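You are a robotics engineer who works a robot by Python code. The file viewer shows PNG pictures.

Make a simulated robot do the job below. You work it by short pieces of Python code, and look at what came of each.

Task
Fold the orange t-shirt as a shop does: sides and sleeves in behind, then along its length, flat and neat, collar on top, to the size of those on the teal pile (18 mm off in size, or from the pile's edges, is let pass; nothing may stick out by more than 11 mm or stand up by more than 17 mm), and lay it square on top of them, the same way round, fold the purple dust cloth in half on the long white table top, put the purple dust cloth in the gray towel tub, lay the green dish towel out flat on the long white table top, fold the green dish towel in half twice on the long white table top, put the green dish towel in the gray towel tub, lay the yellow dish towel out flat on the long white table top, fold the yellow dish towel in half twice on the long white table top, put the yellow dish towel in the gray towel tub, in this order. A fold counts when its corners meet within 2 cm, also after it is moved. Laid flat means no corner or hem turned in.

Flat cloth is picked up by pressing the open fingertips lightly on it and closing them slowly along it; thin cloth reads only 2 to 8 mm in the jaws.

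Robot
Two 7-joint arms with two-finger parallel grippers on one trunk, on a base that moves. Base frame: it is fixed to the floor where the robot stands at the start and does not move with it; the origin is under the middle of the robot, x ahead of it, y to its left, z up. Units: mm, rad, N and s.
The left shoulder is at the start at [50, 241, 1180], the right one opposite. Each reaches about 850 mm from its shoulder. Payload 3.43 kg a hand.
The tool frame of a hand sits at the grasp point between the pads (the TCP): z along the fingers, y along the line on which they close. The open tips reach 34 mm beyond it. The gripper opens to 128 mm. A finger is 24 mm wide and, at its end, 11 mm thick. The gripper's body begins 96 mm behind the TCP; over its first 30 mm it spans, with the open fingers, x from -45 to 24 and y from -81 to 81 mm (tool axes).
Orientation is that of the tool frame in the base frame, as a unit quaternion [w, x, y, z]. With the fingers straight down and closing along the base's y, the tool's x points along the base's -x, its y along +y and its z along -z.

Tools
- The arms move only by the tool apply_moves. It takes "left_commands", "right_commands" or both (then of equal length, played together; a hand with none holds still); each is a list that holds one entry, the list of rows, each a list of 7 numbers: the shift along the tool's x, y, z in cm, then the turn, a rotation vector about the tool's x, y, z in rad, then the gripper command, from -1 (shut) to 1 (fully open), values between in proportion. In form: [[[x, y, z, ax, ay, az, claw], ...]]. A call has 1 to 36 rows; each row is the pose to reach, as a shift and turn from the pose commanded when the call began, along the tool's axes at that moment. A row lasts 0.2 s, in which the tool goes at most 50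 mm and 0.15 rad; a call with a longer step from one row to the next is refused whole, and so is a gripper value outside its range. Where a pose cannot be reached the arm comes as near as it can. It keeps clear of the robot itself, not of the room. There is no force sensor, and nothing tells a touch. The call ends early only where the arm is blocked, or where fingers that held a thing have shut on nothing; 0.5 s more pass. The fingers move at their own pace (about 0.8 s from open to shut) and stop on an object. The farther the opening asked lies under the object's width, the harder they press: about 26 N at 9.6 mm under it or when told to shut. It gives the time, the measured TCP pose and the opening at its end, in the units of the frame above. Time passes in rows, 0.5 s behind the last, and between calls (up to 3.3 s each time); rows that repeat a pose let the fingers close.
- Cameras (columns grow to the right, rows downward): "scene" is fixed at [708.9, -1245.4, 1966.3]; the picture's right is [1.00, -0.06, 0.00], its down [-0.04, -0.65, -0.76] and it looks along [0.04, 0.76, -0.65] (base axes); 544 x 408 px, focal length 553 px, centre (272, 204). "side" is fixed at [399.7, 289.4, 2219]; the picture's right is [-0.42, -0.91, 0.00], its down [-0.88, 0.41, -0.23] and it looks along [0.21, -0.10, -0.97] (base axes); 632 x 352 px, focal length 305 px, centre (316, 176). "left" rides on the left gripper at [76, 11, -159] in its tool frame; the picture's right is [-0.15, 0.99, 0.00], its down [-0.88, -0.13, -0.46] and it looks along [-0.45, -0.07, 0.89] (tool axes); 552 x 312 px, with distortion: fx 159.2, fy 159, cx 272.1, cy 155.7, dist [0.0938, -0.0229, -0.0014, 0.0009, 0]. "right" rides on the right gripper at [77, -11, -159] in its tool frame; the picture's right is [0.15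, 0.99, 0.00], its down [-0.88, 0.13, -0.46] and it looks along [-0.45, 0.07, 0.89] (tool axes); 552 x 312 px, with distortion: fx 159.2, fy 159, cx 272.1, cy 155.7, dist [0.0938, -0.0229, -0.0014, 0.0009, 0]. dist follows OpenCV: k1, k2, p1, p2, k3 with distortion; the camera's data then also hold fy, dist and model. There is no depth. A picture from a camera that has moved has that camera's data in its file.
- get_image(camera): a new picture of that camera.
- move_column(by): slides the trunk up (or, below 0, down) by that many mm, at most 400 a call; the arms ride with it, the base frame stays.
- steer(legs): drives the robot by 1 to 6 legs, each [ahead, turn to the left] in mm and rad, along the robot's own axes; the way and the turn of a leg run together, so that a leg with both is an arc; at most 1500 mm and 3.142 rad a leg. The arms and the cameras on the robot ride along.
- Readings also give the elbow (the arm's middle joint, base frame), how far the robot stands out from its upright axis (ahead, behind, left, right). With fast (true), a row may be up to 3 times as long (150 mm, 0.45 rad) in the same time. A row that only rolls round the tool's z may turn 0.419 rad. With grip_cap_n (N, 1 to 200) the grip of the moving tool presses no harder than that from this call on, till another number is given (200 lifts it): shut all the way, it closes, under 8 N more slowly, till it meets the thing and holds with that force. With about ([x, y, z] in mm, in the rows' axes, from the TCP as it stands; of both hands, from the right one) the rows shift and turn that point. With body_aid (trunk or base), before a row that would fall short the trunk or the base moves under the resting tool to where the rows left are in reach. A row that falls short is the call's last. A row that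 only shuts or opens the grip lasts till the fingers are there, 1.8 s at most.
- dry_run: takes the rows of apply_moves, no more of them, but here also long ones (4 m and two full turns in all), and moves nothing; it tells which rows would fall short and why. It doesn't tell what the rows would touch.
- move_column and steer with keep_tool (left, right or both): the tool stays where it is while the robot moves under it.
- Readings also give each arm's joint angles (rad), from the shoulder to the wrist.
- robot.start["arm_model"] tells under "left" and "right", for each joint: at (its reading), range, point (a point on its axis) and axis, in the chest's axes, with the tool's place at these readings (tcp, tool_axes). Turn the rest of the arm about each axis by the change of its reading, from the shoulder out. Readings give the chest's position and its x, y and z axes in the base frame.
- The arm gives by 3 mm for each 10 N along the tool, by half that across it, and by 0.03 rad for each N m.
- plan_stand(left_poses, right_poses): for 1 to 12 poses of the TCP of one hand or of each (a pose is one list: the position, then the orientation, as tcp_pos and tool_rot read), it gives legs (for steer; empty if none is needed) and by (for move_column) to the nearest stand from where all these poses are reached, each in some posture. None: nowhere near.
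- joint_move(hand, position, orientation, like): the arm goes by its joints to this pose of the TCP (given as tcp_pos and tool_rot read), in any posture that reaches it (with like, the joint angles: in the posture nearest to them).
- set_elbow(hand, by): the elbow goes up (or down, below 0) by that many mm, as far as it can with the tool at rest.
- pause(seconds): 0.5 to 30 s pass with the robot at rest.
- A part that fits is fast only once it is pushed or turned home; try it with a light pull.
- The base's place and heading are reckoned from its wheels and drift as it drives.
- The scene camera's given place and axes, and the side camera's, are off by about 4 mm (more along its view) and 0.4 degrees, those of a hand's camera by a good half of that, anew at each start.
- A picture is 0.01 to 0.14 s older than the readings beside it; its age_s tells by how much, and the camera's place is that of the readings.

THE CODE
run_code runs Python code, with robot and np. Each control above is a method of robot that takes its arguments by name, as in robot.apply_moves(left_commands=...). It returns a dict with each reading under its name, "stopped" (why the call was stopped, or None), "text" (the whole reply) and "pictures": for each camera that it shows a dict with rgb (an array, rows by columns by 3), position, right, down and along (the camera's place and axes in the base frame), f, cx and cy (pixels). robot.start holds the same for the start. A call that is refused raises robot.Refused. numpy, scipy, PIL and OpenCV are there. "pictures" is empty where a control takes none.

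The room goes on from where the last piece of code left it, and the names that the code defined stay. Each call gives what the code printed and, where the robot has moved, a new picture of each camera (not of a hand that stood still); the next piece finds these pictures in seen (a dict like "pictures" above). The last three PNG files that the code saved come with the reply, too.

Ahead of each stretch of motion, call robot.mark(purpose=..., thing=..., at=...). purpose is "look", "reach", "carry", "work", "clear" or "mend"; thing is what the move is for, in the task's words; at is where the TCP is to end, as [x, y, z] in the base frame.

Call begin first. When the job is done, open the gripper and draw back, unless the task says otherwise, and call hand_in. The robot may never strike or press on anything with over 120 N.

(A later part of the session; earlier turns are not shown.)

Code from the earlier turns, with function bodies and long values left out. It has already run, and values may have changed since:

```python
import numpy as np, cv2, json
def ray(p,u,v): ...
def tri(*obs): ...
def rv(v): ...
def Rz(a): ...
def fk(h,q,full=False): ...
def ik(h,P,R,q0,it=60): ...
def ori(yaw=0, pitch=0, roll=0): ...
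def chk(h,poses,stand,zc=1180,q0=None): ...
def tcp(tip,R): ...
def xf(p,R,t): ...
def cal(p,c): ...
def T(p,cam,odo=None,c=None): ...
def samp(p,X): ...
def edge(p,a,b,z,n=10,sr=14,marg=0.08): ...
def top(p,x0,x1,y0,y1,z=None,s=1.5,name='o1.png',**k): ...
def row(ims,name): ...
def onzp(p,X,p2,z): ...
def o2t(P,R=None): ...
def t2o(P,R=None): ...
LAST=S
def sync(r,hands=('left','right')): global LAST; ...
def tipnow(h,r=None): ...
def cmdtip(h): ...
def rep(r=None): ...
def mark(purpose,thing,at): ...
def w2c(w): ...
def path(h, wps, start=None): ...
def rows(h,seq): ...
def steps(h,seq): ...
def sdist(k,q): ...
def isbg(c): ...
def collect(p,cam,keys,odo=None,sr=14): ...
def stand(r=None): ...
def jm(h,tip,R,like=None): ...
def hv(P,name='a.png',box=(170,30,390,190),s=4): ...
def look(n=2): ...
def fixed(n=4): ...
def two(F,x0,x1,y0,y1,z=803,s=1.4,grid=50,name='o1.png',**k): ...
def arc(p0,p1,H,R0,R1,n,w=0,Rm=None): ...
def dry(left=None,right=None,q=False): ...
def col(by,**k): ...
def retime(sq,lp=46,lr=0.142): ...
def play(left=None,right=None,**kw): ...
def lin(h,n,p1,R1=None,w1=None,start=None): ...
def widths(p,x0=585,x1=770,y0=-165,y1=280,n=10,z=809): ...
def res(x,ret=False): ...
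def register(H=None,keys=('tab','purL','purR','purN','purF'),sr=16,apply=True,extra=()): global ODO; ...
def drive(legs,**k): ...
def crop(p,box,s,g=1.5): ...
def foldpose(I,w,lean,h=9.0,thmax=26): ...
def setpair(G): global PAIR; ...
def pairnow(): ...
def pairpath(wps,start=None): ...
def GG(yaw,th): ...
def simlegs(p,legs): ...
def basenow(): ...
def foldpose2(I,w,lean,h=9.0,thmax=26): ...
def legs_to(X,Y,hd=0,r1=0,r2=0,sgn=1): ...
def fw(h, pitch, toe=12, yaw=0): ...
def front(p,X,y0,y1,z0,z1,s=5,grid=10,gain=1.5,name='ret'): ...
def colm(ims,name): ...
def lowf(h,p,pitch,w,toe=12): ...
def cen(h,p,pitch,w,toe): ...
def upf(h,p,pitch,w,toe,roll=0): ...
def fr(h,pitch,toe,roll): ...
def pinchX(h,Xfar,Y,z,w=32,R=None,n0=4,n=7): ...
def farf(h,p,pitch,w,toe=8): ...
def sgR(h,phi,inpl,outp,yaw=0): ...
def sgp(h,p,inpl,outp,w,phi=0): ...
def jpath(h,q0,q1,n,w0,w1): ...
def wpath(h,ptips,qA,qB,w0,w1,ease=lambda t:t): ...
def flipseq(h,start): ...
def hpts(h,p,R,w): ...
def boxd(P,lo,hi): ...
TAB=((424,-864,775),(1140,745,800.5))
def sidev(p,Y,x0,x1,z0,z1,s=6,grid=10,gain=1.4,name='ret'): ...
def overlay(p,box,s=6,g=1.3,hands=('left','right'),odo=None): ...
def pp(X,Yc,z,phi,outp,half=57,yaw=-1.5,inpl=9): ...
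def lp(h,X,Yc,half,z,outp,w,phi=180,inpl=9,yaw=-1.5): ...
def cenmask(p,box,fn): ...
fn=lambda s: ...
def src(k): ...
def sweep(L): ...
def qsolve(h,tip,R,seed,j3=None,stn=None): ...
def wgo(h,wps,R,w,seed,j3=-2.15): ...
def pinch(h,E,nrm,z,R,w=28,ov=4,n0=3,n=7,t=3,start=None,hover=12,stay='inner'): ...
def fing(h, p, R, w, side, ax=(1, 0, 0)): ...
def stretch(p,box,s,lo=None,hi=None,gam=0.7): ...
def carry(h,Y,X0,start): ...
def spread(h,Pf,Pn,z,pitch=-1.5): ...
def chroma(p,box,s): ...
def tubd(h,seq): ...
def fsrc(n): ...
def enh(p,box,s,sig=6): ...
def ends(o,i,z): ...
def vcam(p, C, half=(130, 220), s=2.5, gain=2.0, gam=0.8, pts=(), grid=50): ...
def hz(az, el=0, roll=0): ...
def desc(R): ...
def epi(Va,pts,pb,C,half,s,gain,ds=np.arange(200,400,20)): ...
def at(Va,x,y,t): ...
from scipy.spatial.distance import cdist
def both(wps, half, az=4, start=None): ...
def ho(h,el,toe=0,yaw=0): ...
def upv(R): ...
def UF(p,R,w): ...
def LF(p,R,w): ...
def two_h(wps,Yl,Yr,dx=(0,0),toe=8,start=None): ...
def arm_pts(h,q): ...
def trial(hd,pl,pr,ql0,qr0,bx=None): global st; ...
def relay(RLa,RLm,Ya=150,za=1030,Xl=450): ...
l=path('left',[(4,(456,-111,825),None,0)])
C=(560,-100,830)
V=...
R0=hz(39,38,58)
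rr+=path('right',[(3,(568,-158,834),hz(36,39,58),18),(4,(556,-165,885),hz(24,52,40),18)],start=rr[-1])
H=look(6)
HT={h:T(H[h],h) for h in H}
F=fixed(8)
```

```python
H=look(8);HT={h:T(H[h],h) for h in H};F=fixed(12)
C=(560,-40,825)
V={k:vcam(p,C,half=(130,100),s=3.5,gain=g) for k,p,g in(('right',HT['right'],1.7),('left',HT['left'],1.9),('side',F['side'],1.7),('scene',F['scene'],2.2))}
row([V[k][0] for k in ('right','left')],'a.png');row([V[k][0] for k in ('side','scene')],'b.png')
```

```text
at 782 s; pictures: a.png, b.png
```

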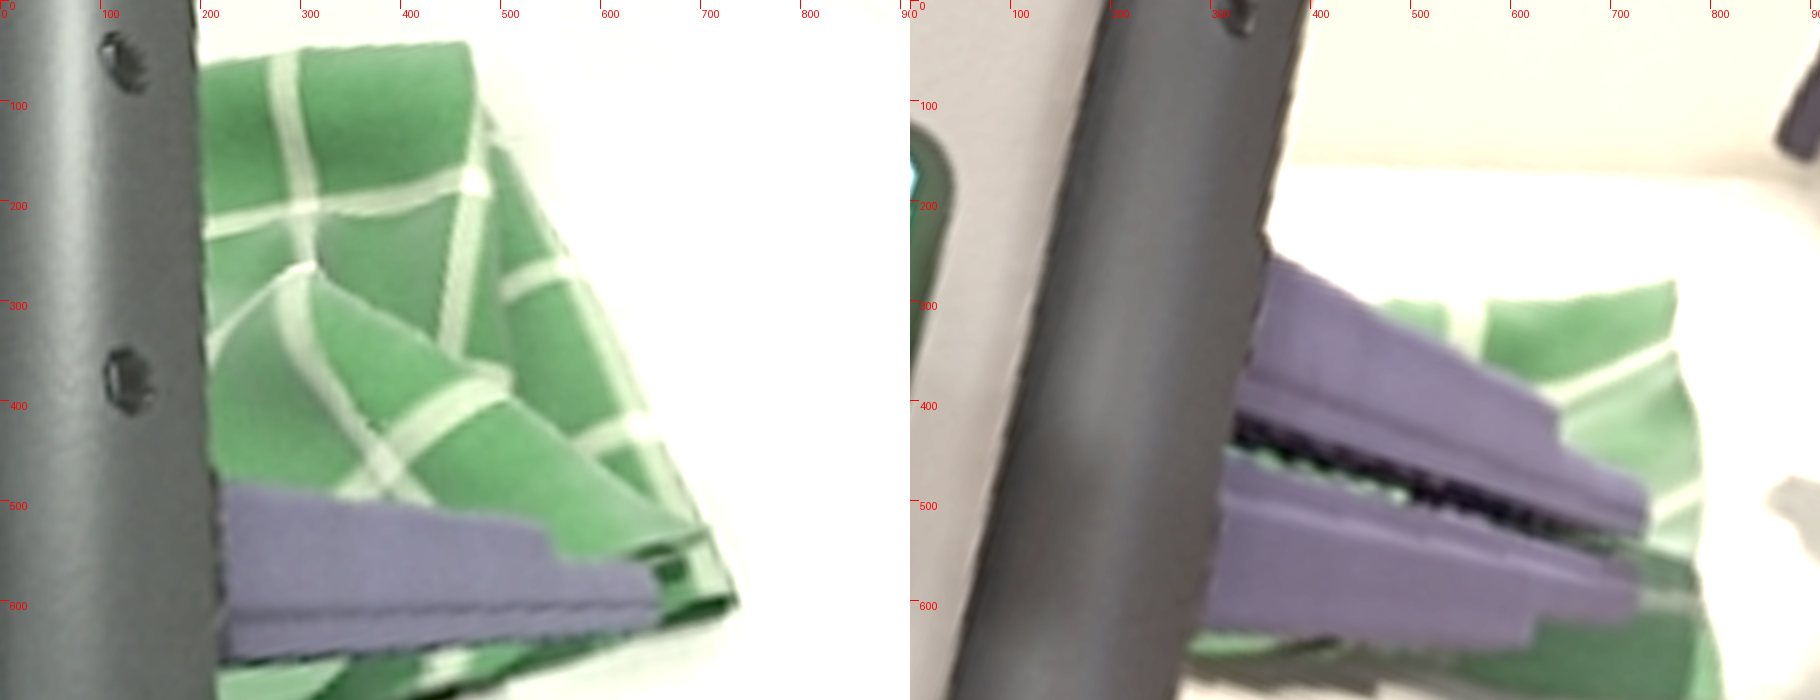

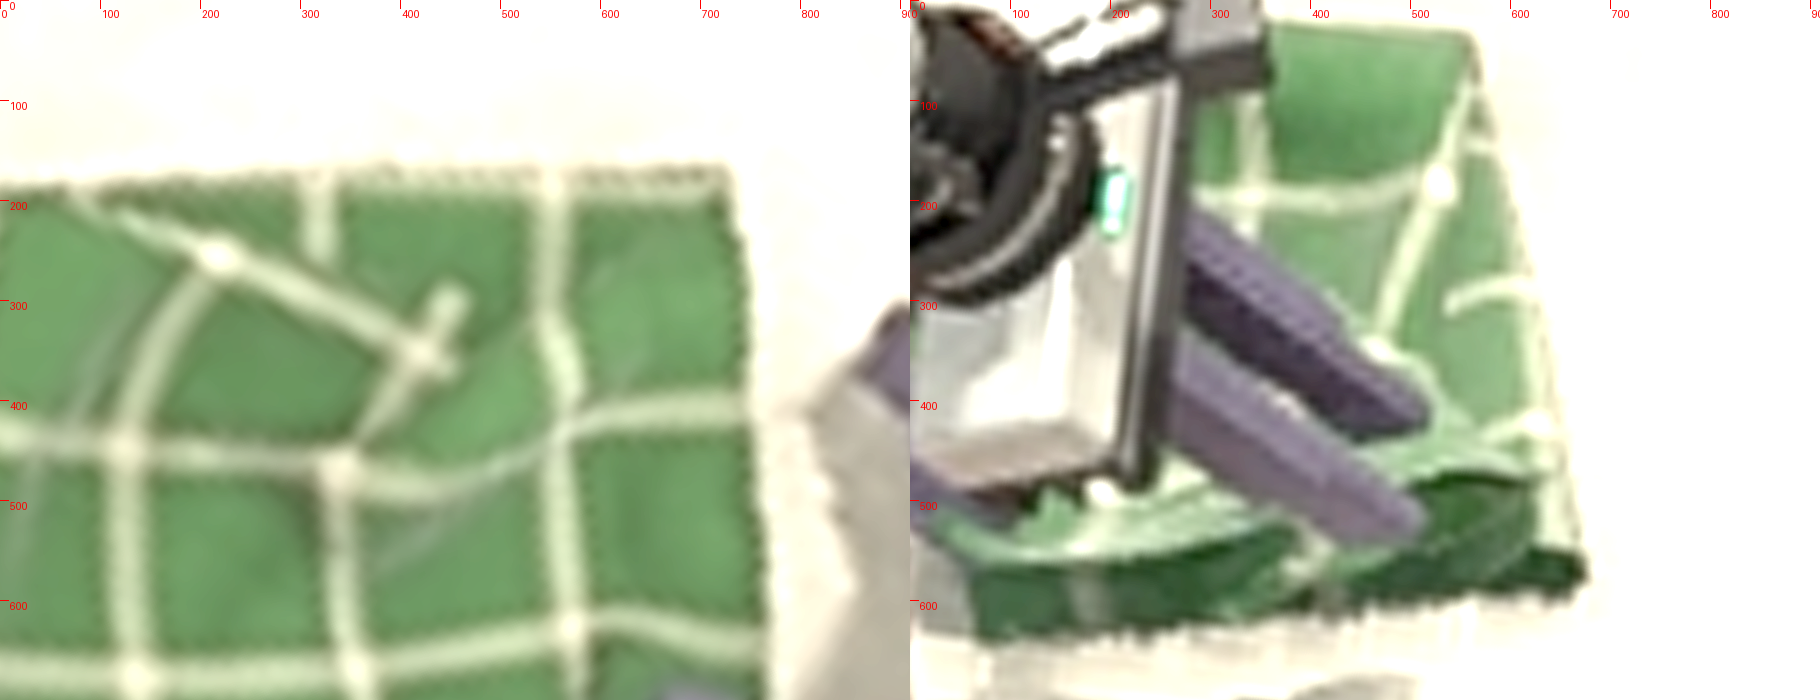

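```python
R_,L_,D_,S_=[V[k][1] for k in('right','left','side','scene')]
for nm,o in dict(farcorner=(R_(706,528),L_(765,283),S_(625,475)),
  x_s2_t2=(R_(308,268),D_(340,468)),x_s2_t3=(R_(388,466),D_(563,425)),x_s3_t1=(R_(472,183),D_(218,257),S_(527,184)),
  x_s2_t1=(R_(305,206),D_(127,445),S_(343,195)),x_s3_t2=(R_(450,356),D_(422,352),S_(468,348)),t3ridge=(R_(500,385),D_(550,335)),
  low_t3=(R_(642,428),D_(551,185),S_(628,424)),low_t2=(R_(575,267),D_(317,187),S_(610,290)),lowcorner=(R_(738,603),D_(728,172),S_(675,575)),nose=(R_(467,44),S_(555,34))).items():
    p,e=tri(*o);print(nm,p.round(),e)
```

```text
farcorner [ 600. -121.  843.] [0.6, 3.5, 3.1]
x_s2_t2 [525.  -6. 833.] [0.5, 0.5]
x_s2_t3 [536. -72. 823.] [2.9, 2.9]
x_s3_t1 [585.  28. 825.] [3.3, 0.5, 3.0]
x_s2_t1 [532.  52. 806.] [3.1, 1.0, 2.5]
x_s3_t2 [561. -32. 816.] [2.6, 1.5, 3.5]
t3ridge [565. -65. 839.] [1.1, 1.1]
low_t3 [607. -70. 817.] [3.6, 1.8, 2.7]
low_t2 [608.  -3. 811.] [2.7, 0.9, 2.1]
lowcorner [ 614. -125.  810.] [2.7, 0.8, 2.1]
nose [600.  97. 827.] [2.8, 2.8]
at 782 s; pictures: none, as the robot has not moved
```

```python
def low(p,R):  # tip such that the lowest fingertip edge is at p
    return np.array(p,float)+12*R[:,0]*np.sign(R[2,0])
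Rs=hz(24,58,0)
rr=path('right',[(5,low((552,-50,868),Rs),Rs,0),(3,low((553,-14,835),Rs),Rs,0),(2,low((555,-12,808),Rs),Rs,0)])
rr+=lin('right',4,low((578,4,808),Rs),start=rr[-1])
print([round(float(boxd(hpts('right',*x),*TAB)),1) for x in rr],min(round(cdist(hpts('left',*cmdtip('left'),0),hpts('right',*b)).min()) for b in rr))
assert dry(None,rr)
mark('mend','green dish towel kink',tcp(*rr[-1][:2]))
play(None,rr)
H=look(6);HT={h:T(H[h],h) for h in H};F=fixed(8)
row([stretch(H['left'],(210,70,350,190),6,3,140),stretch(H['right'],(180,70,380,190),5,3,150)],'a.png')
row([top(F['side'],380,660,-200,200,z=815,s=2.4,name='ret',grid=50,gain=1.7),stretch(F['scene'],(130,150,240,250),7,10,150)],'b.png')
```

```text
[71.6, 72.0, 71.7, 70.4, 67.5, 60.0, 47.6, 34.5, 17.9, 7.5, 7.5, 7.5, 7.5, 7.5] 36
right steps (np.float64(32.0), 0.209) every row is in reach
t 785.9 stopped None | base [-18. 154.] -17.7 chest z 1212.5
  left tip [ 455.6 -111.3  825.2] err [-0.4 -0.3  0.2] w 2.7 q [ 1.21 -0.2  -2.11  1.4   0.2  -1.48 -2.5 ] elb [ 344.  209. 1098.]
  right tip [586.8   8.6 814.7] err [-0.5  0.5  0.3] w 0.0 q [ 1.29  0.21 -1.68  1.18  1.17 -0.79 -2.74] elb [ 225. -222. 1125.]
at 786 s; pictures: scene, right, side, a.png, b.png
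```

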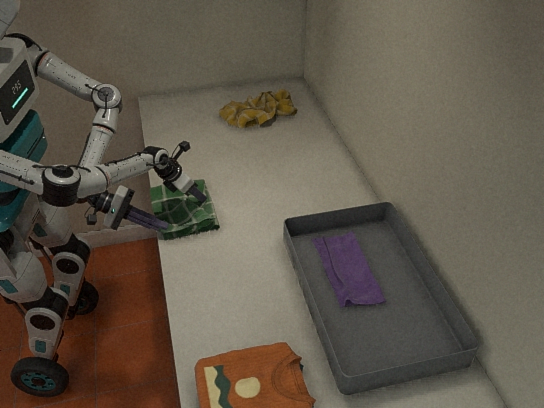

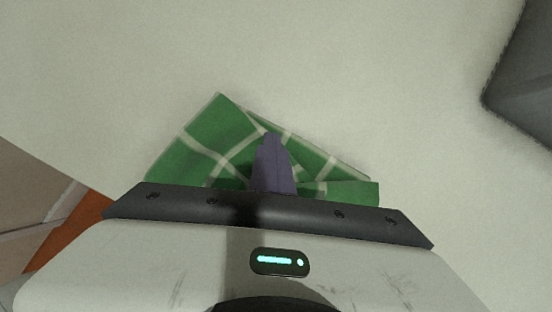

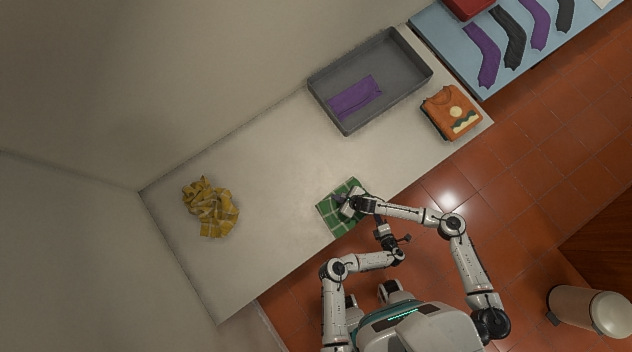

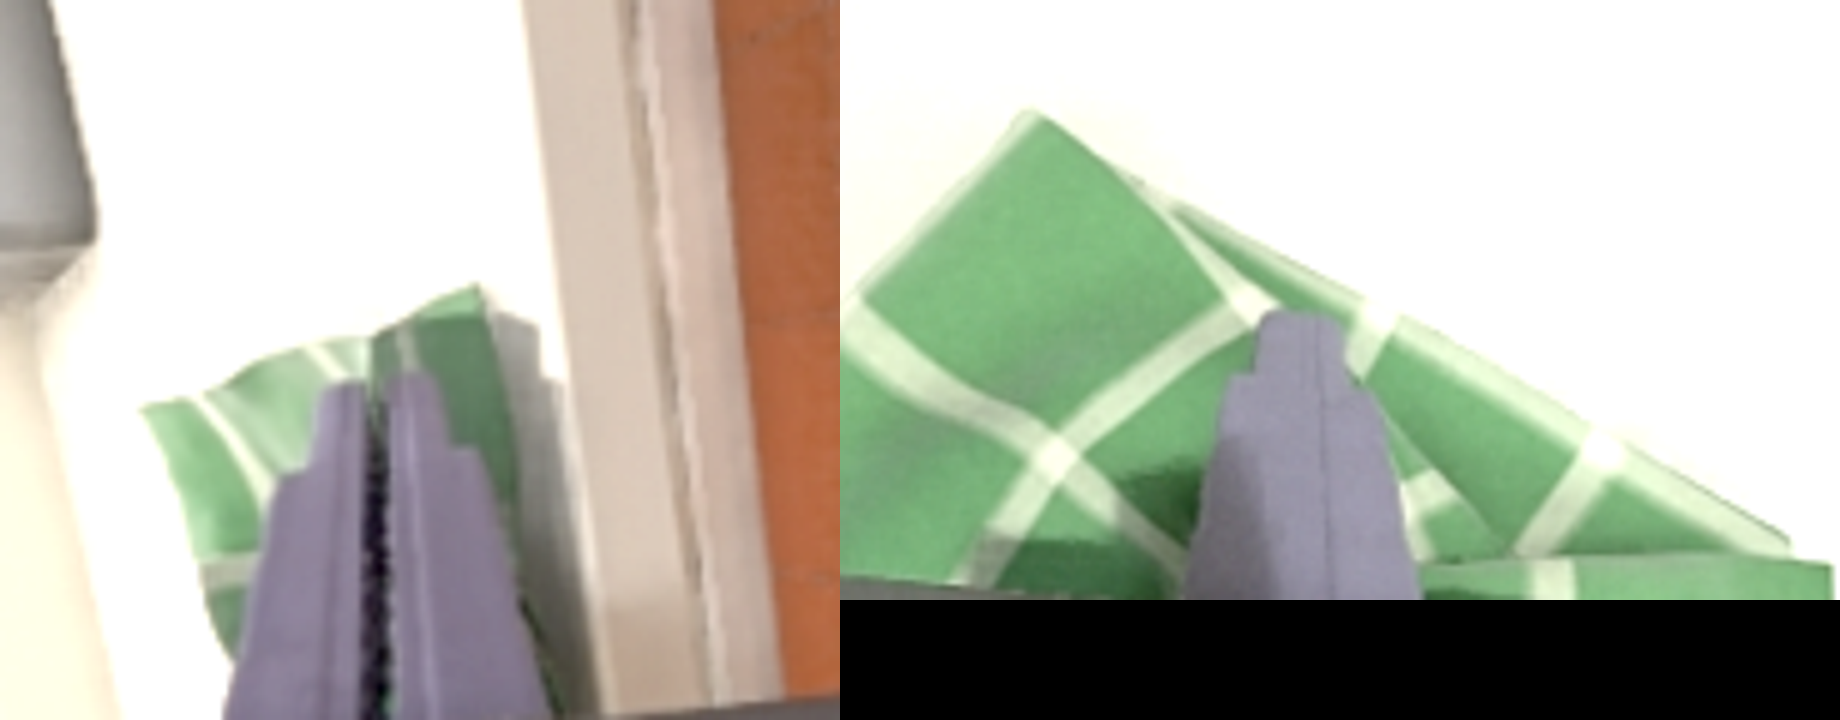

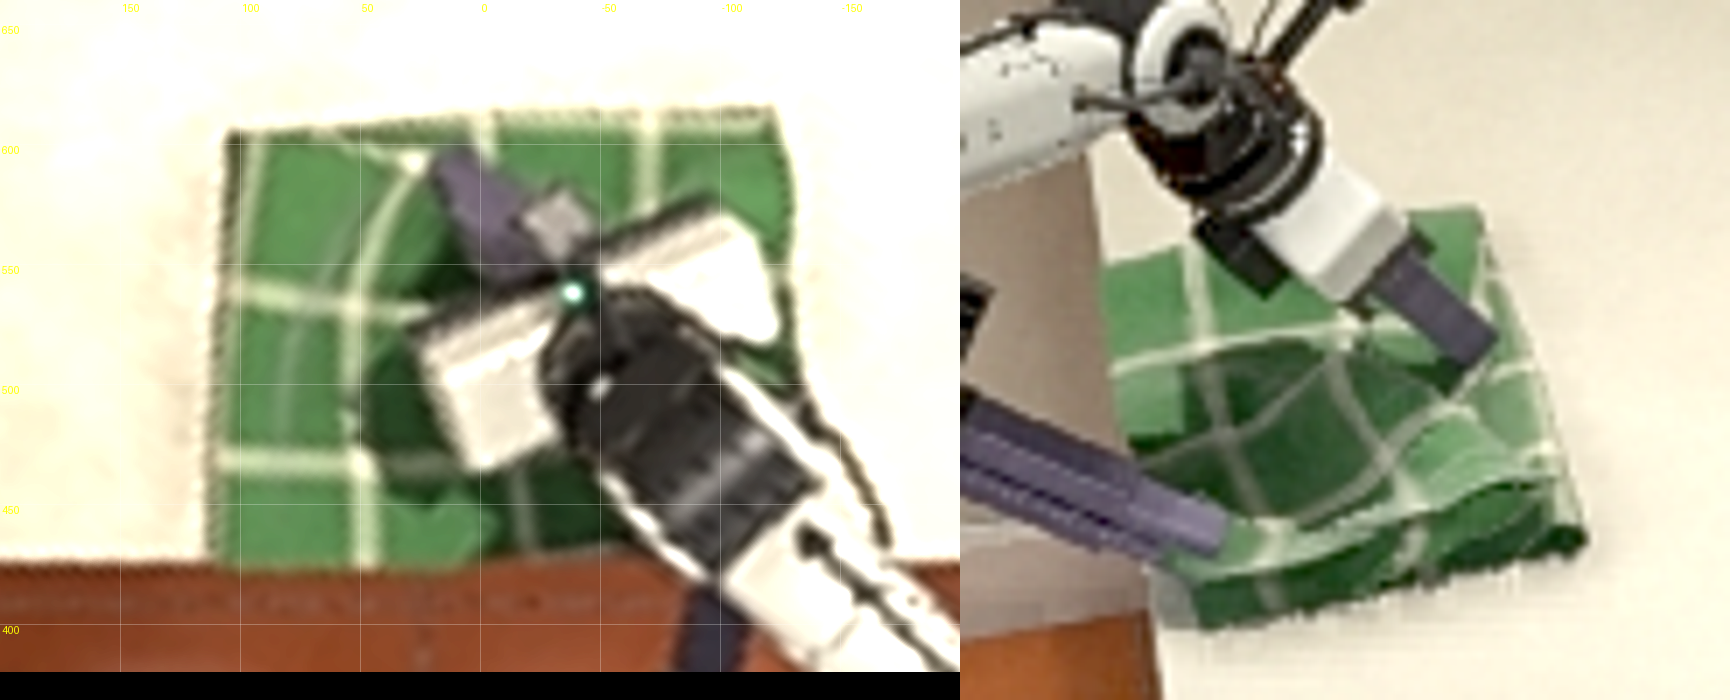

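```python
rr=path('right',[(2,low((566,-6,811),Rs),Rs,0),(2,low((564,-8,804.3),Rs),Rs,0)])
rr+=lin('right',4,low((580,6,804.3),Rs),start=rr[-1])
assert dry(None,rr)
play(None,rr)
H=look(6);HT={h:T(H[h],h) for h in H};F=fixed(8)
row([stretch(H['left'],(210,70,350,190),6,3,140),stretch(H['right'],(180,70,380,190),5,3,150)],'a.png')
row([top(F['side'],380,660,-200,200,z=815,s=2.4,name='ret',grid=50,gain=1.7),stretch(F['scene'],(130,150,240,250),7,10,150)],'b.png')
```

```text
right steps (np.float64(8.5), 0.0) every row is in reach
t 787.8 stopped None | base [-18. 154.] -17.7 chest z 1212.5
  left tip [ 455.7 -111.4  825.1] err [-0.3 -0.4  0.1] w 2.7 q [ 1.21 -0.2  -2.11  1.4   0.2  -1.48 -2.5 ] elb [ 344.  209. 1098.]
  right tip [588.7   9.7 810.7] err [-0.6 -0.4  0. ] w 0.0 q [ 1.28  0.2  -1.68  1.16  1.16 -0.78 -2.76] elb [ 226. -220. 1122.]
at 788 s; pictures: scene, right, side, a.png, b.png
```

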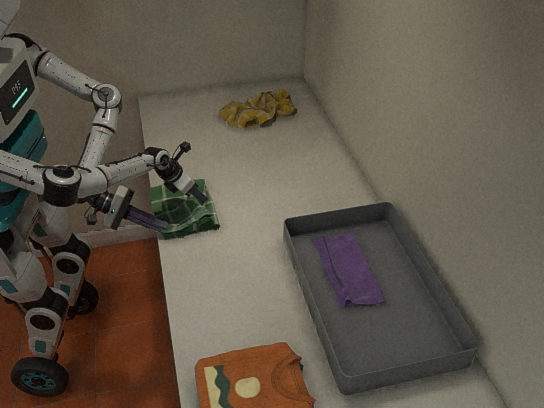

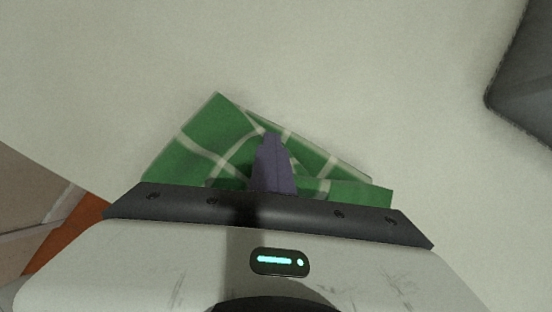

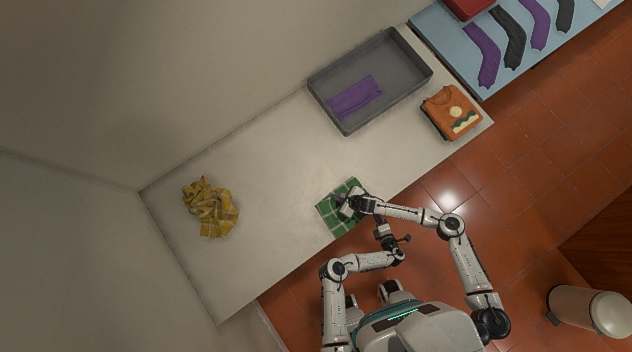

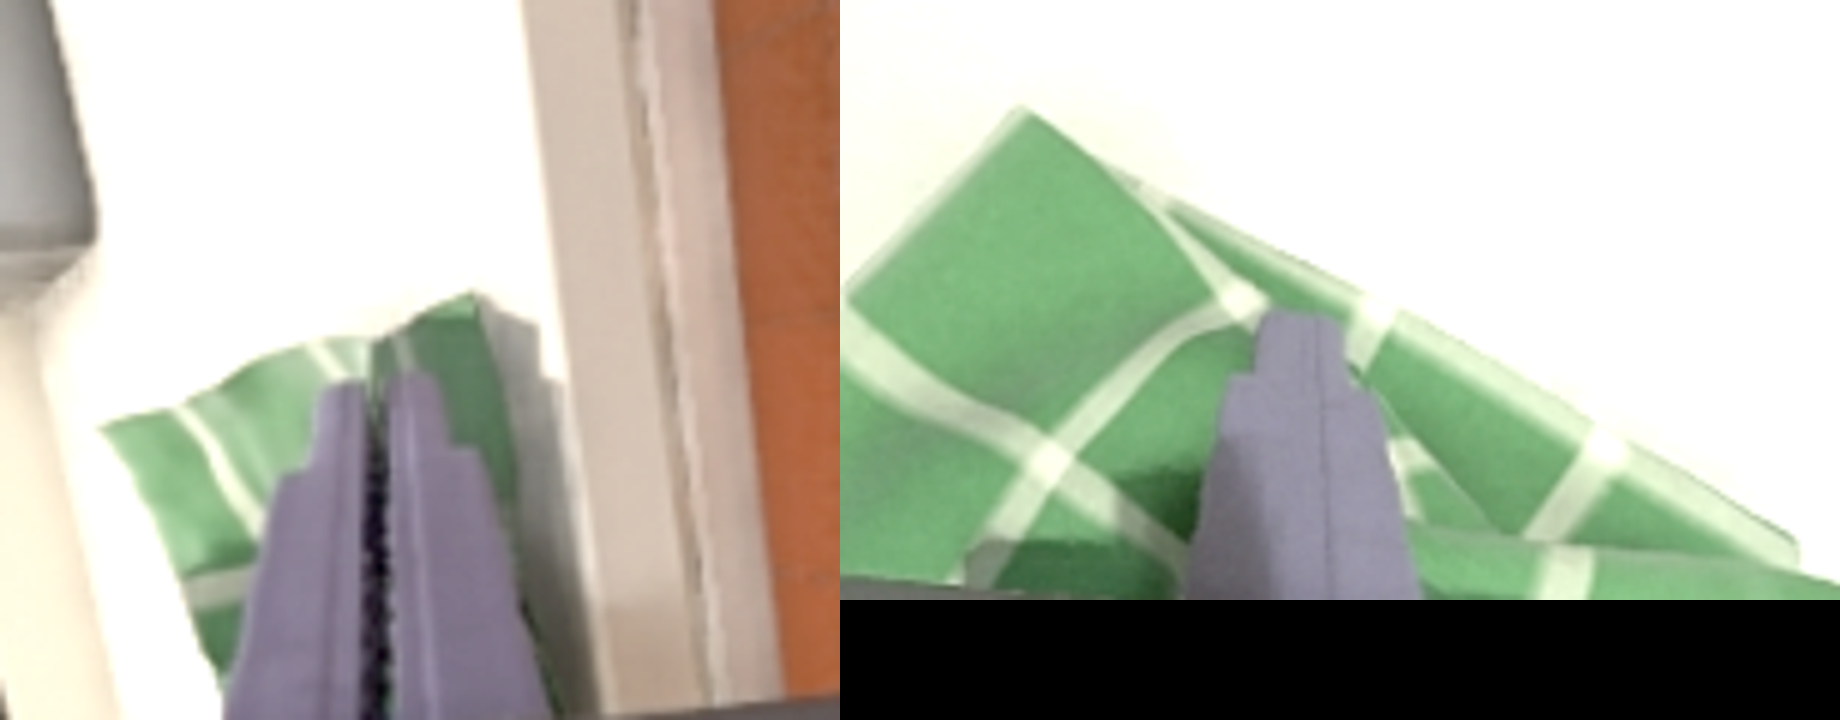

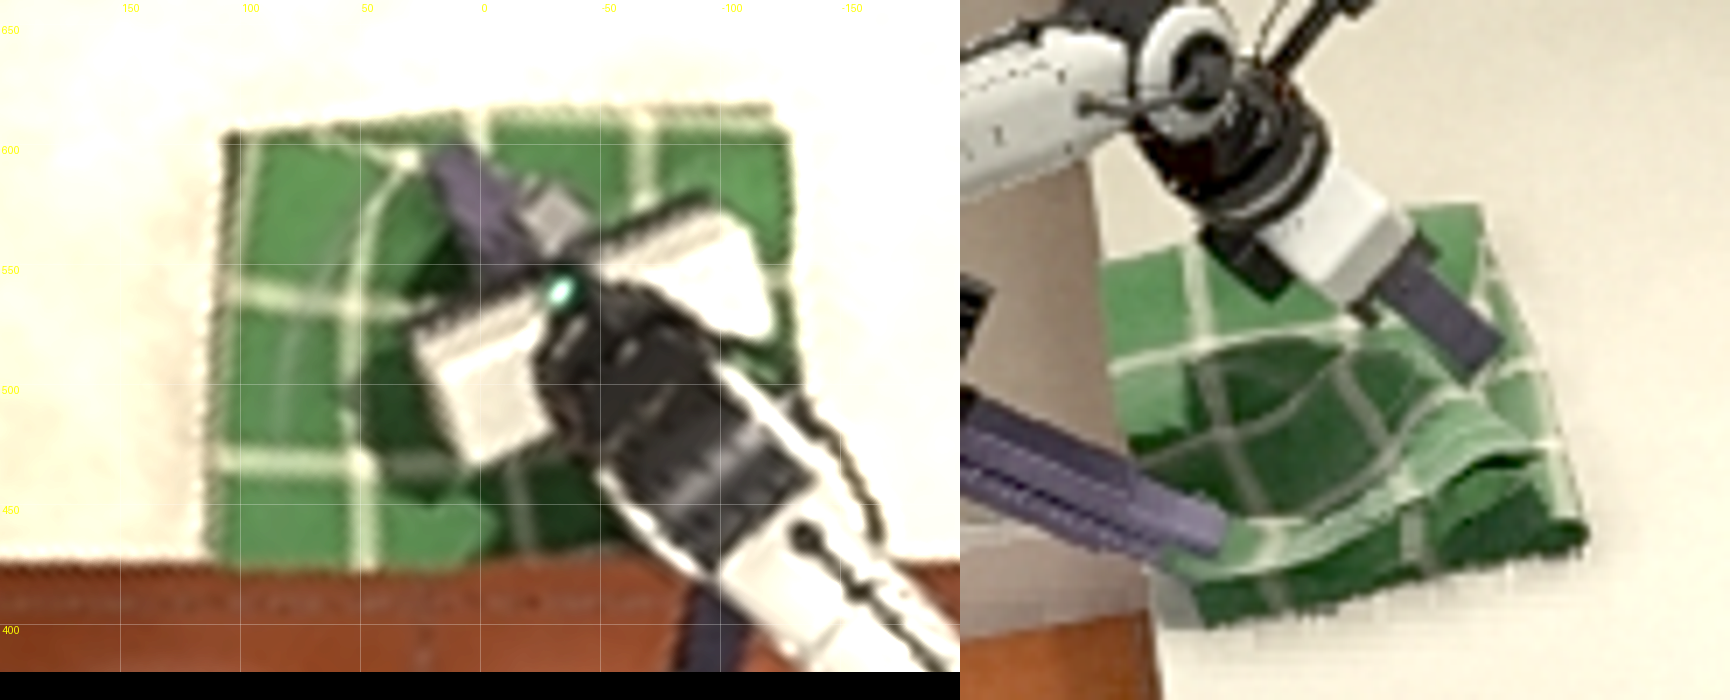

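```python
Rg=hz(44,30,84)
rr=path('right',[(3,(580,0,870),hz(25,56,4),0),(5,(562,-95,905),hz(32,44,44),30),(5,(548,-172,878),Rg,52)])
print([round(float(boxd(hpts('right',*x),*TAB))) for x in rr],min(round(cdist(hpts('left',*cmdtip('left'),0),hpts('right',*b)).min()) for b in rr))
st,zc=stand()
_=chk('right',[(tcp(*x[:2]),x[1]) for x in rr[2::3]+[rr[-1],((594,-112,845),Rg),((594,-116,828),Rg)]],st,zc,LAST['right_joint angles'])
print(dry(None,rr+path('right',[(3,(594,-112,845),None,None),(3,(596,-116,828),None,None)],start=rr[-1])))
```

```text
[17, 43, 62, 72, 80, 85, 87, 85, 79, 69, 58, 49, 45] 65
right [563.  -8. 898.] err 0.0 0.0 q [ 1.36  0.3  -1.64  1.35  1.17 -0.84 -2.64] elb [ 215. -252. 1149.]
right [550. -63. 924.] err 0.0 0.0 q [ 1.32  0.53 -1.54  1.48  1.25 -0.76 -2.5 ] elb [ 171. -305. 1144.]
right [ 538. -129.  925.] err 0.0 0.0 q [ 1.19  0.72 -1.41  1.47  1.54 -0.62 -2.52] elb [ 118. -342. 1124.]
right [ 528. -187.  898.] err 0.0 0.0 q [ 0.96  0.75 -1.16  1.23  2.09 -0.7  -2.88] elb [  87. -341. 1081.]
right [ 527. -192.  895.] err 0.0 0.0 q [ 0.91  0.74 -1.09  1.19  2.1  -0.74 -2.89] elb [  85. -337. 1072.]
right [ 573. -132.  862.] err 0.1 0.0 q [ 0.92  0.5  -1.1   1.    2.02 -0.69 -2.9 ] elb [ 134. -289. 1050.]
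right [ 573. -136.  845.] err 0.1 0.0 q [ 0.88  0.46 -1.03  0.93  2.   -0.72 -2.97] elb [ 135. -278. 1039.]
right steps (np.float64(38.9), 0.169) every row is in reach
True
at 788 s; pictures: scene, side
```

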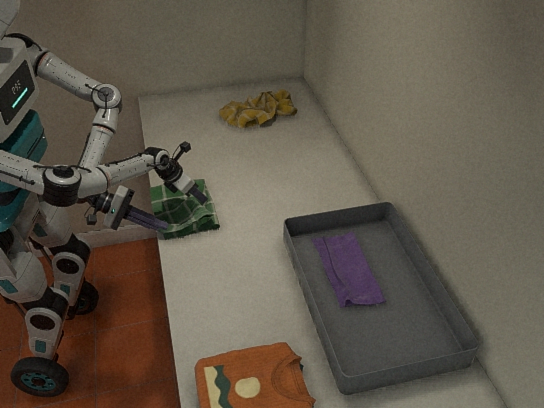

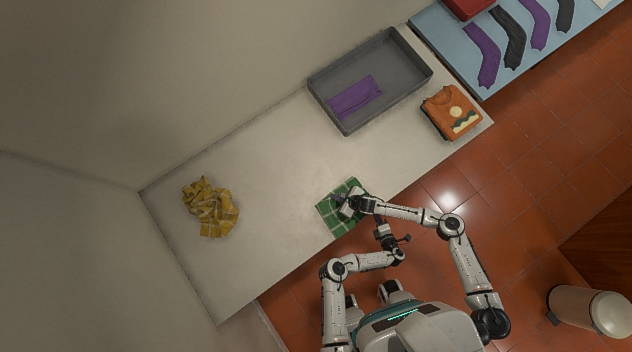

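```python
mark('mend','green dish towel far corner',(573,-132,862))
play(None,rr)
H=look(8);HT={h:T(H[h],h) for h in H};F=fixed(12)
C=(570,-115,835)
V={k:vcam(p,C,half=(90,80),s=4.6,gain=g) for k,p,g in(('right',HT['right'],1.7),('left',HT['left'],1.9),('side',F['side'],1.7),('scene',F['scene'],2.2))}
row([V[k][0] for k in ('right','left')],'a.png');row([V[k][0] for k in ('side','scene')],'b.png')
```

```text
t 791.3 stopped None | base [-18. 154.] -17.7 chest z 1212.8
  left tip [ 455.8 -111.3  825.1] err [-0.2 -0.3  0.1] w 2.7 q [ 1.21 -0.2  -2.11  1.4   0.2  -1.48 -2.5 ] elb [ 344.  209. 1098.]
  right tip [ 547.6 -172.8  877.5] err [-0.4 -0.8 -0.5] w 51.9 q [ 0.93  0.75 -1.13  1.2   2.14 -0.72 -2.91] elb [  85. -340. 1077.]
at 791 s; pictures: scene, right, side, a.png, b.png
```

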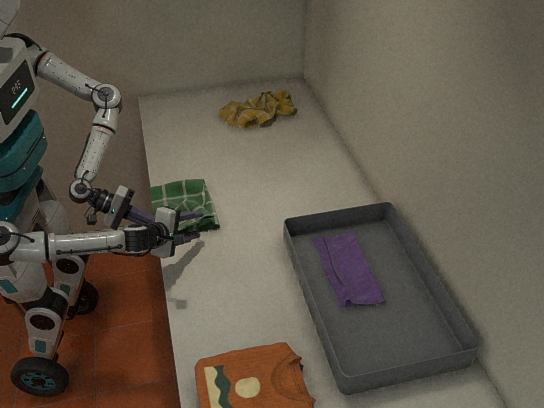

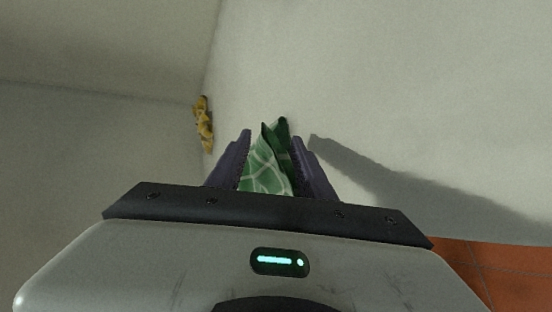

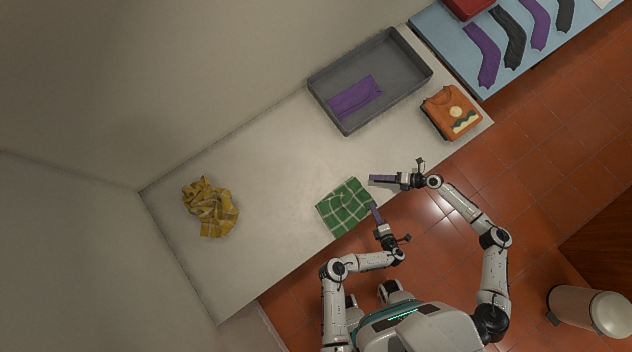

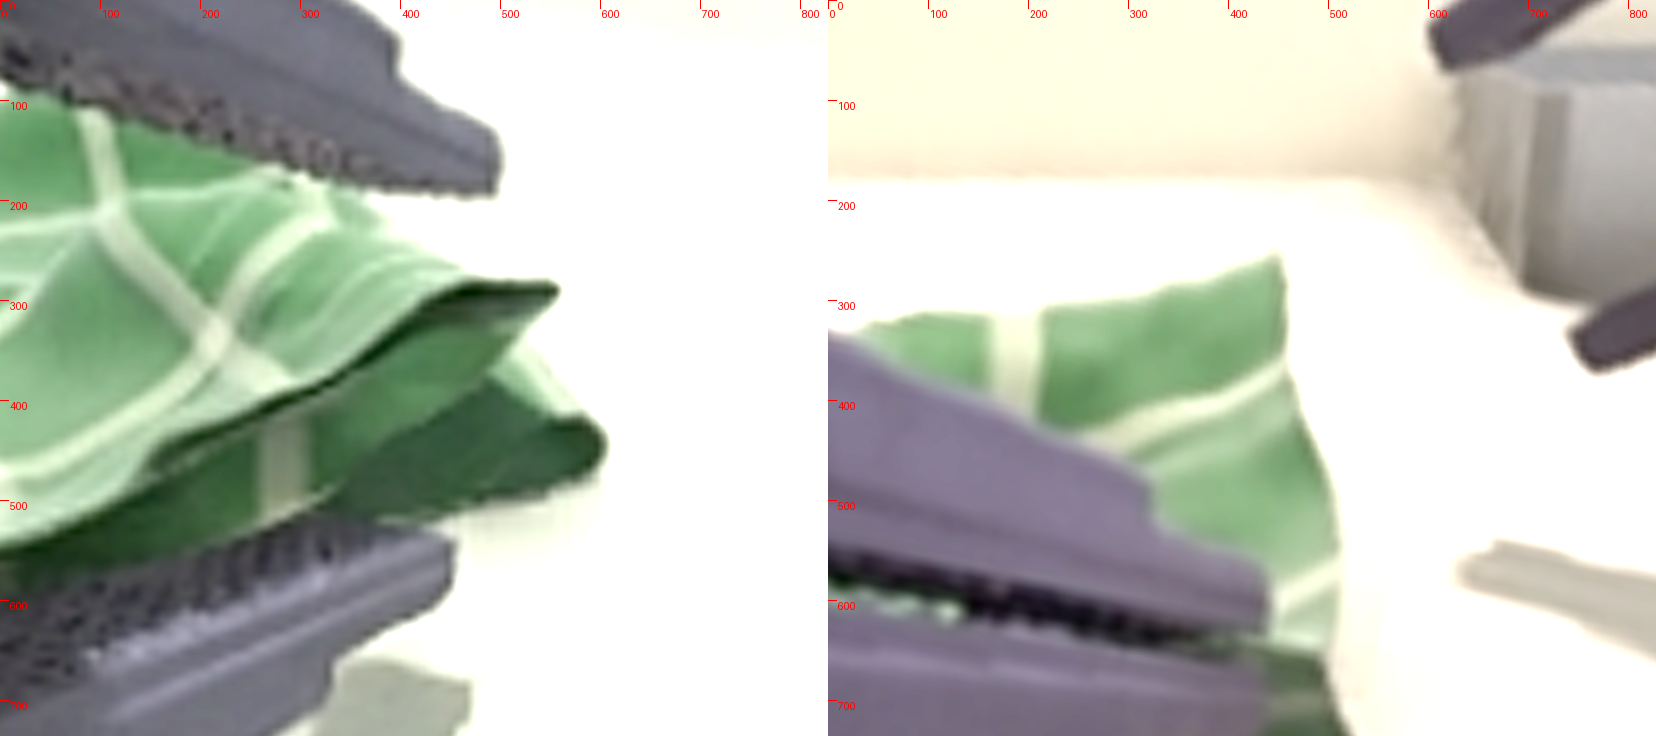

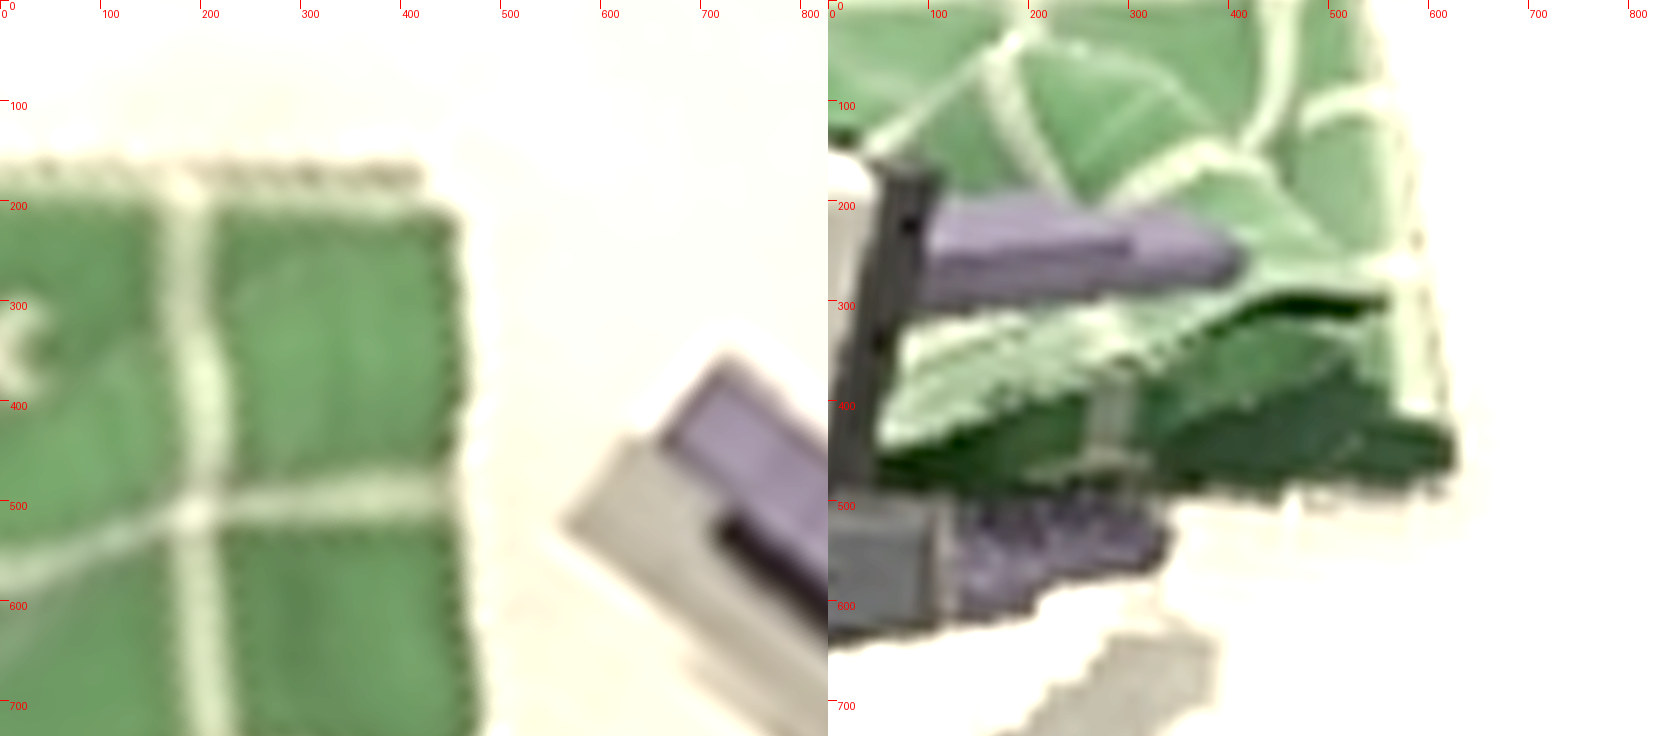

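```python
R_,L_,D_,S_=[V[k][1] for k in('right','left','side','scene')]
P={}
for nm,o in dict(corner=(R_(558,290),L_(452,254),D_(460,215)),corner2=(R_(558,290),S_(562,303)),s2hem=(R_(272,388),L_(460,365),D_(455,492)),lowc=(R_(605,445),D_(422,165),S_(630,445)),ridge=(R_(320,215),D_(195,350)),s2t3=(R_(217,340),D_(195,510))).items():
    P[nm],e=tri(*o);print(nm,P[nm].round(1),e)
for nm,q in dict(o1=(450,292),o2=(380,335),i1=(510,350),i2=(440,410),i3=(340,490),lo=(560,412),lo2=(500,372)).items():
    o,d=ray(*R_(*q));print(nm,(o+d*(-122-o[1])/d[1]).round(1))
```

```text
corner [ 601.  -122.   853.1] [1.3, 1.5, 1.3]
corner2 [ 602.9 -114.5  849.1] [1.8, 1.8]
s2hem [ 539.5 -123.3  843.4] [3.3, 1.8, 3.3]
lowc [ 616.4 -121.7  810.5] [3.4, 1.3, 3.3]
ridge [568.7 -63.  848.6] [3.0, 3.0]
s2t3 [537.9 -68.8 822.8] [1.3, 1.3]
o1 [ 575.2 -122.   856.7]
o2 [ 559.8 -122.   849.7]
i1 [ 589.5 -122.   839.3]
i2 [ 573.4 -122.   827.6]
i3 [ 550.  -122.   812.2]
lo [ 602.8 -122.   819.7]
lo2 [ 587.3 -122.   834.2]
at 791 s; pictures: none, as the robot has not moved
```

```python
st,zc=stand()
for az,el,ro in((44,20,62),(40,20,62),(36,20,62),(44,20,72),(50,20,72),(40,16,60),(46,24,75)):
    Rg=hz(az,el,ro);tg=np.array([596,-108,846.])
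    rr=path('right',[(4,tg-45*Rg[:,2],Rg,40),(3,tg,Rg,40)])
    print((az,el,ro),[round(float(boxd(hpts('right',*x),*TAB))) for x in rr],min(round(cdist(hpts('left',*cmdtip('left'),0),hpts('right',*b)).min()) for b in rr),dry(None,rr,q=True))
    _=chk('right',[(tcp(tg,Rg),Rg)],st,zc,LAST['right_joint angles'])
```

```text
right hand would fall short: row 2, 3, 4, 5, 6, 7 (row 2: joint 7 at its end (1 is at the shoulder); short by 4.0 mm and 0.052 rad; another posture of the arm reaches the last pose; with body_aid the robot looks for a place from which the rows are in reach)
(44, 20, 62) [43, 39, 28, 18, 12, 6, 3] 80 False
right [ 573. -130.  858.] err 0.6 0.51 q [ 0.64  0.23 -0.31  0.91  1.57 -0.99 -2.98] elb [ 123. -214.  981.]
right hand would fall short: row 3, 4, 5, 6, 7 (row 3: joint 7 at its end (1 is at the shoulder); short by 15.0 mm and 0.14 rad; another posture of the arm reaches the last pose; with body_aid the robot looks for a place from which the rows are in reach)
(40, 20, 62) [43, 39, 28, 18, 12, 6, 3] 68 False
right [ 572. -129.  858.] err 0.5 0.41 q [ 0.58  0.27 -0.37  1.02  1.57 -0.88 -2.98] elb [ 107. -218.  972.]
right hand would fall short: row 3, 4, 5, 6, 7 (row 3: joint 7 at its end (1 is at the shoulder); short by 12.0 mm and 0.105 rad; another posture of the arm reaches the last pose; with body_aid the robot looks for a place from which the rows are in reach)
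(36, 20, 62) [43, 39, 28, 18, 12, 6, 3] 57 False
right [ 570. -127.  858.] err 0.4 0.31 q [ 0.55  0.31 -0.45  1.12  1.57 -0.75 -2.98] elb [  93. -226.  968.]
right hand would fall short: row 3, 4, 5, 6, 7 (row 3: joint 7 at its end (1 is at the shoulder); short by 13.0 mm and 0.087 rad; another posture of the arm reaches the last pose; with body_aid the robot looks for a place from which the rows are in reach)
(44, 20, 72) [43, 39, 30, 20, 14, 7, 5] 85 False
right [ 573. -130.  858.] err 0.4 0.33 q [ 0.64  0.23 -0.31  0.91  1.57 -0.99 -2.98] elb [ 124. -213.  981.]
right hand would fall short: row 2, 3, 4, 5, 6, 7 (row 2: joint 7 at its end (1 is at the shoulder); short by 4.0 mm and 0.035 rad; another posture of the arm reaches the last pose; with body_aid the robot looks for a place from which the rows are in reach)
(50, 20, 72) [43, 39, 30, 20, 14, 7, 5] 92 False
right [ 575. -132.  858.] err 0.7 0.48 q [ 0.75  0.19 -0.26  0.69  1.57 -1.14 -2.98] elb [ 153. -211. 1003.]
right hand would fall short: row 2, 3, 4, 5, 6, 7 (row 2: joint 7 at its end (1 is at the shoulder); short by 5.0 mm and 0.07 rad; another posture of the arm reaches the last pose; with body_aid the robot looks for a place from which the rows are in reach)
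(40, 16, 60) [43, 37, 16, 5, -1, -6, -8] 69 False
right [ 571. -129.  855.] err 0.6 0.57 q [ 0.56  0.2  -0.23  0.97  1.57 -0.93 -2.98] elb [ 108. -200.  964.]
right hand would fall short: row 3, 4, 5, 6, 7 (row 3: joint 7 at its end (1 is at the shoulder); short by 7.0 mm and 0.035 rad; another posture of the arm reaches the last pose; with body_aid the robot looks for a place from which the rows are in reach)
(46, 24, 75) [44, 41, 37, 34, 27, 19, 15] 84 False
right [ 574. -130.  860.] err 0.3 0.22 q [ 0.7   0.27 -0.41  0.89  1.57 -1.   -2.98] elb [ 132. -225.  994.]
at 791 s; pictures: scene, side
```

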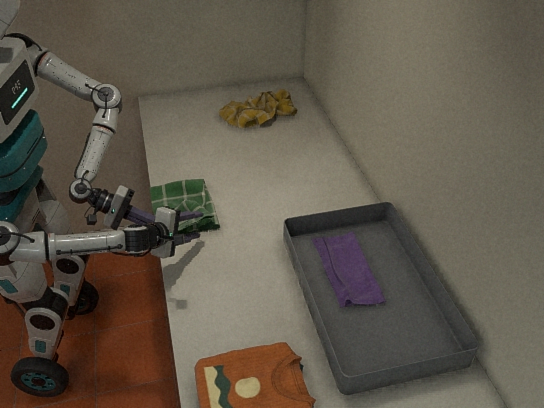

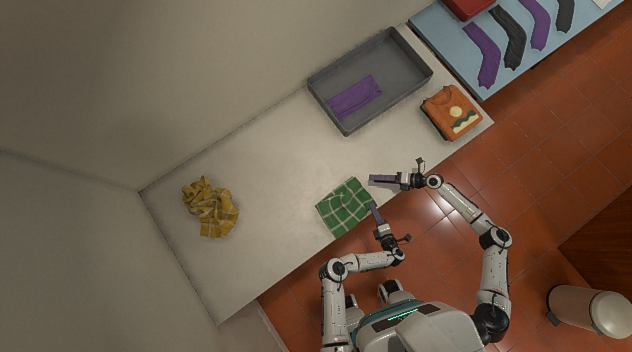

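```python
for az,el,ro in((50,30,92),(48,30,88),(46,30,86)):
    Rg=hz(az,el,ro);w=36
    rr=path('right',[(3,*LF((566,-146,850),Rg,w)),(3,*LF((577,-122,846),Rg,w)),(2,*LF((583,-109,840),Rg,w))])
    ok=dry(None,rr+path('right',[(3,(592,-112,828),None,0)],start=rr[-1]),q=True);print(az,ok,[round(float(boxd(hpts('right',*x),*TAB))) for x in rr])
    if ok: break
assert ok
play(None,rr)
H=look(8);HT={h:T(H[h],h) for h in H};F=fixed(12)
C=(575,-115,840)
V={k:vcam(p,C,half=(80,70),s=5,gain=g) for k,p,g in(('right',HT['right'],1.7),('left',HT['left'],1.9),('side',F['side'],1.7),('scene',F['scene'],2.2))}
row([V[k][0] for k in ('right','left')],'a.png');row([V[k][0] for k in ('side','scene')],'b.png')
```

```text
50 True [44, 42, 40, 38, 37, 36, 32, 30]
t 793.4 stopped None | base [-18. 154.] -17.7 chest z 1213.2
  left tip [ 455.7 -111.4  825.1] err [-0.3 -0.4  0.1] w 2.7 q [ 1.21 -0.2  -2.11  1.4   0.19 -1.47 -2.5 ] elb [ 344.  209. 1098.]
  right tip [ 589.2 -102.7  855.2] err [-0.  -0.1 -0.4] w 35.9 q [ 0.99  0.49 -1.17  0.93  2.15 -0.79 -2.89] elb [ 148. -288. 1065.]
at 793 s; pictures: scene, right, side, a.png, b.png
```

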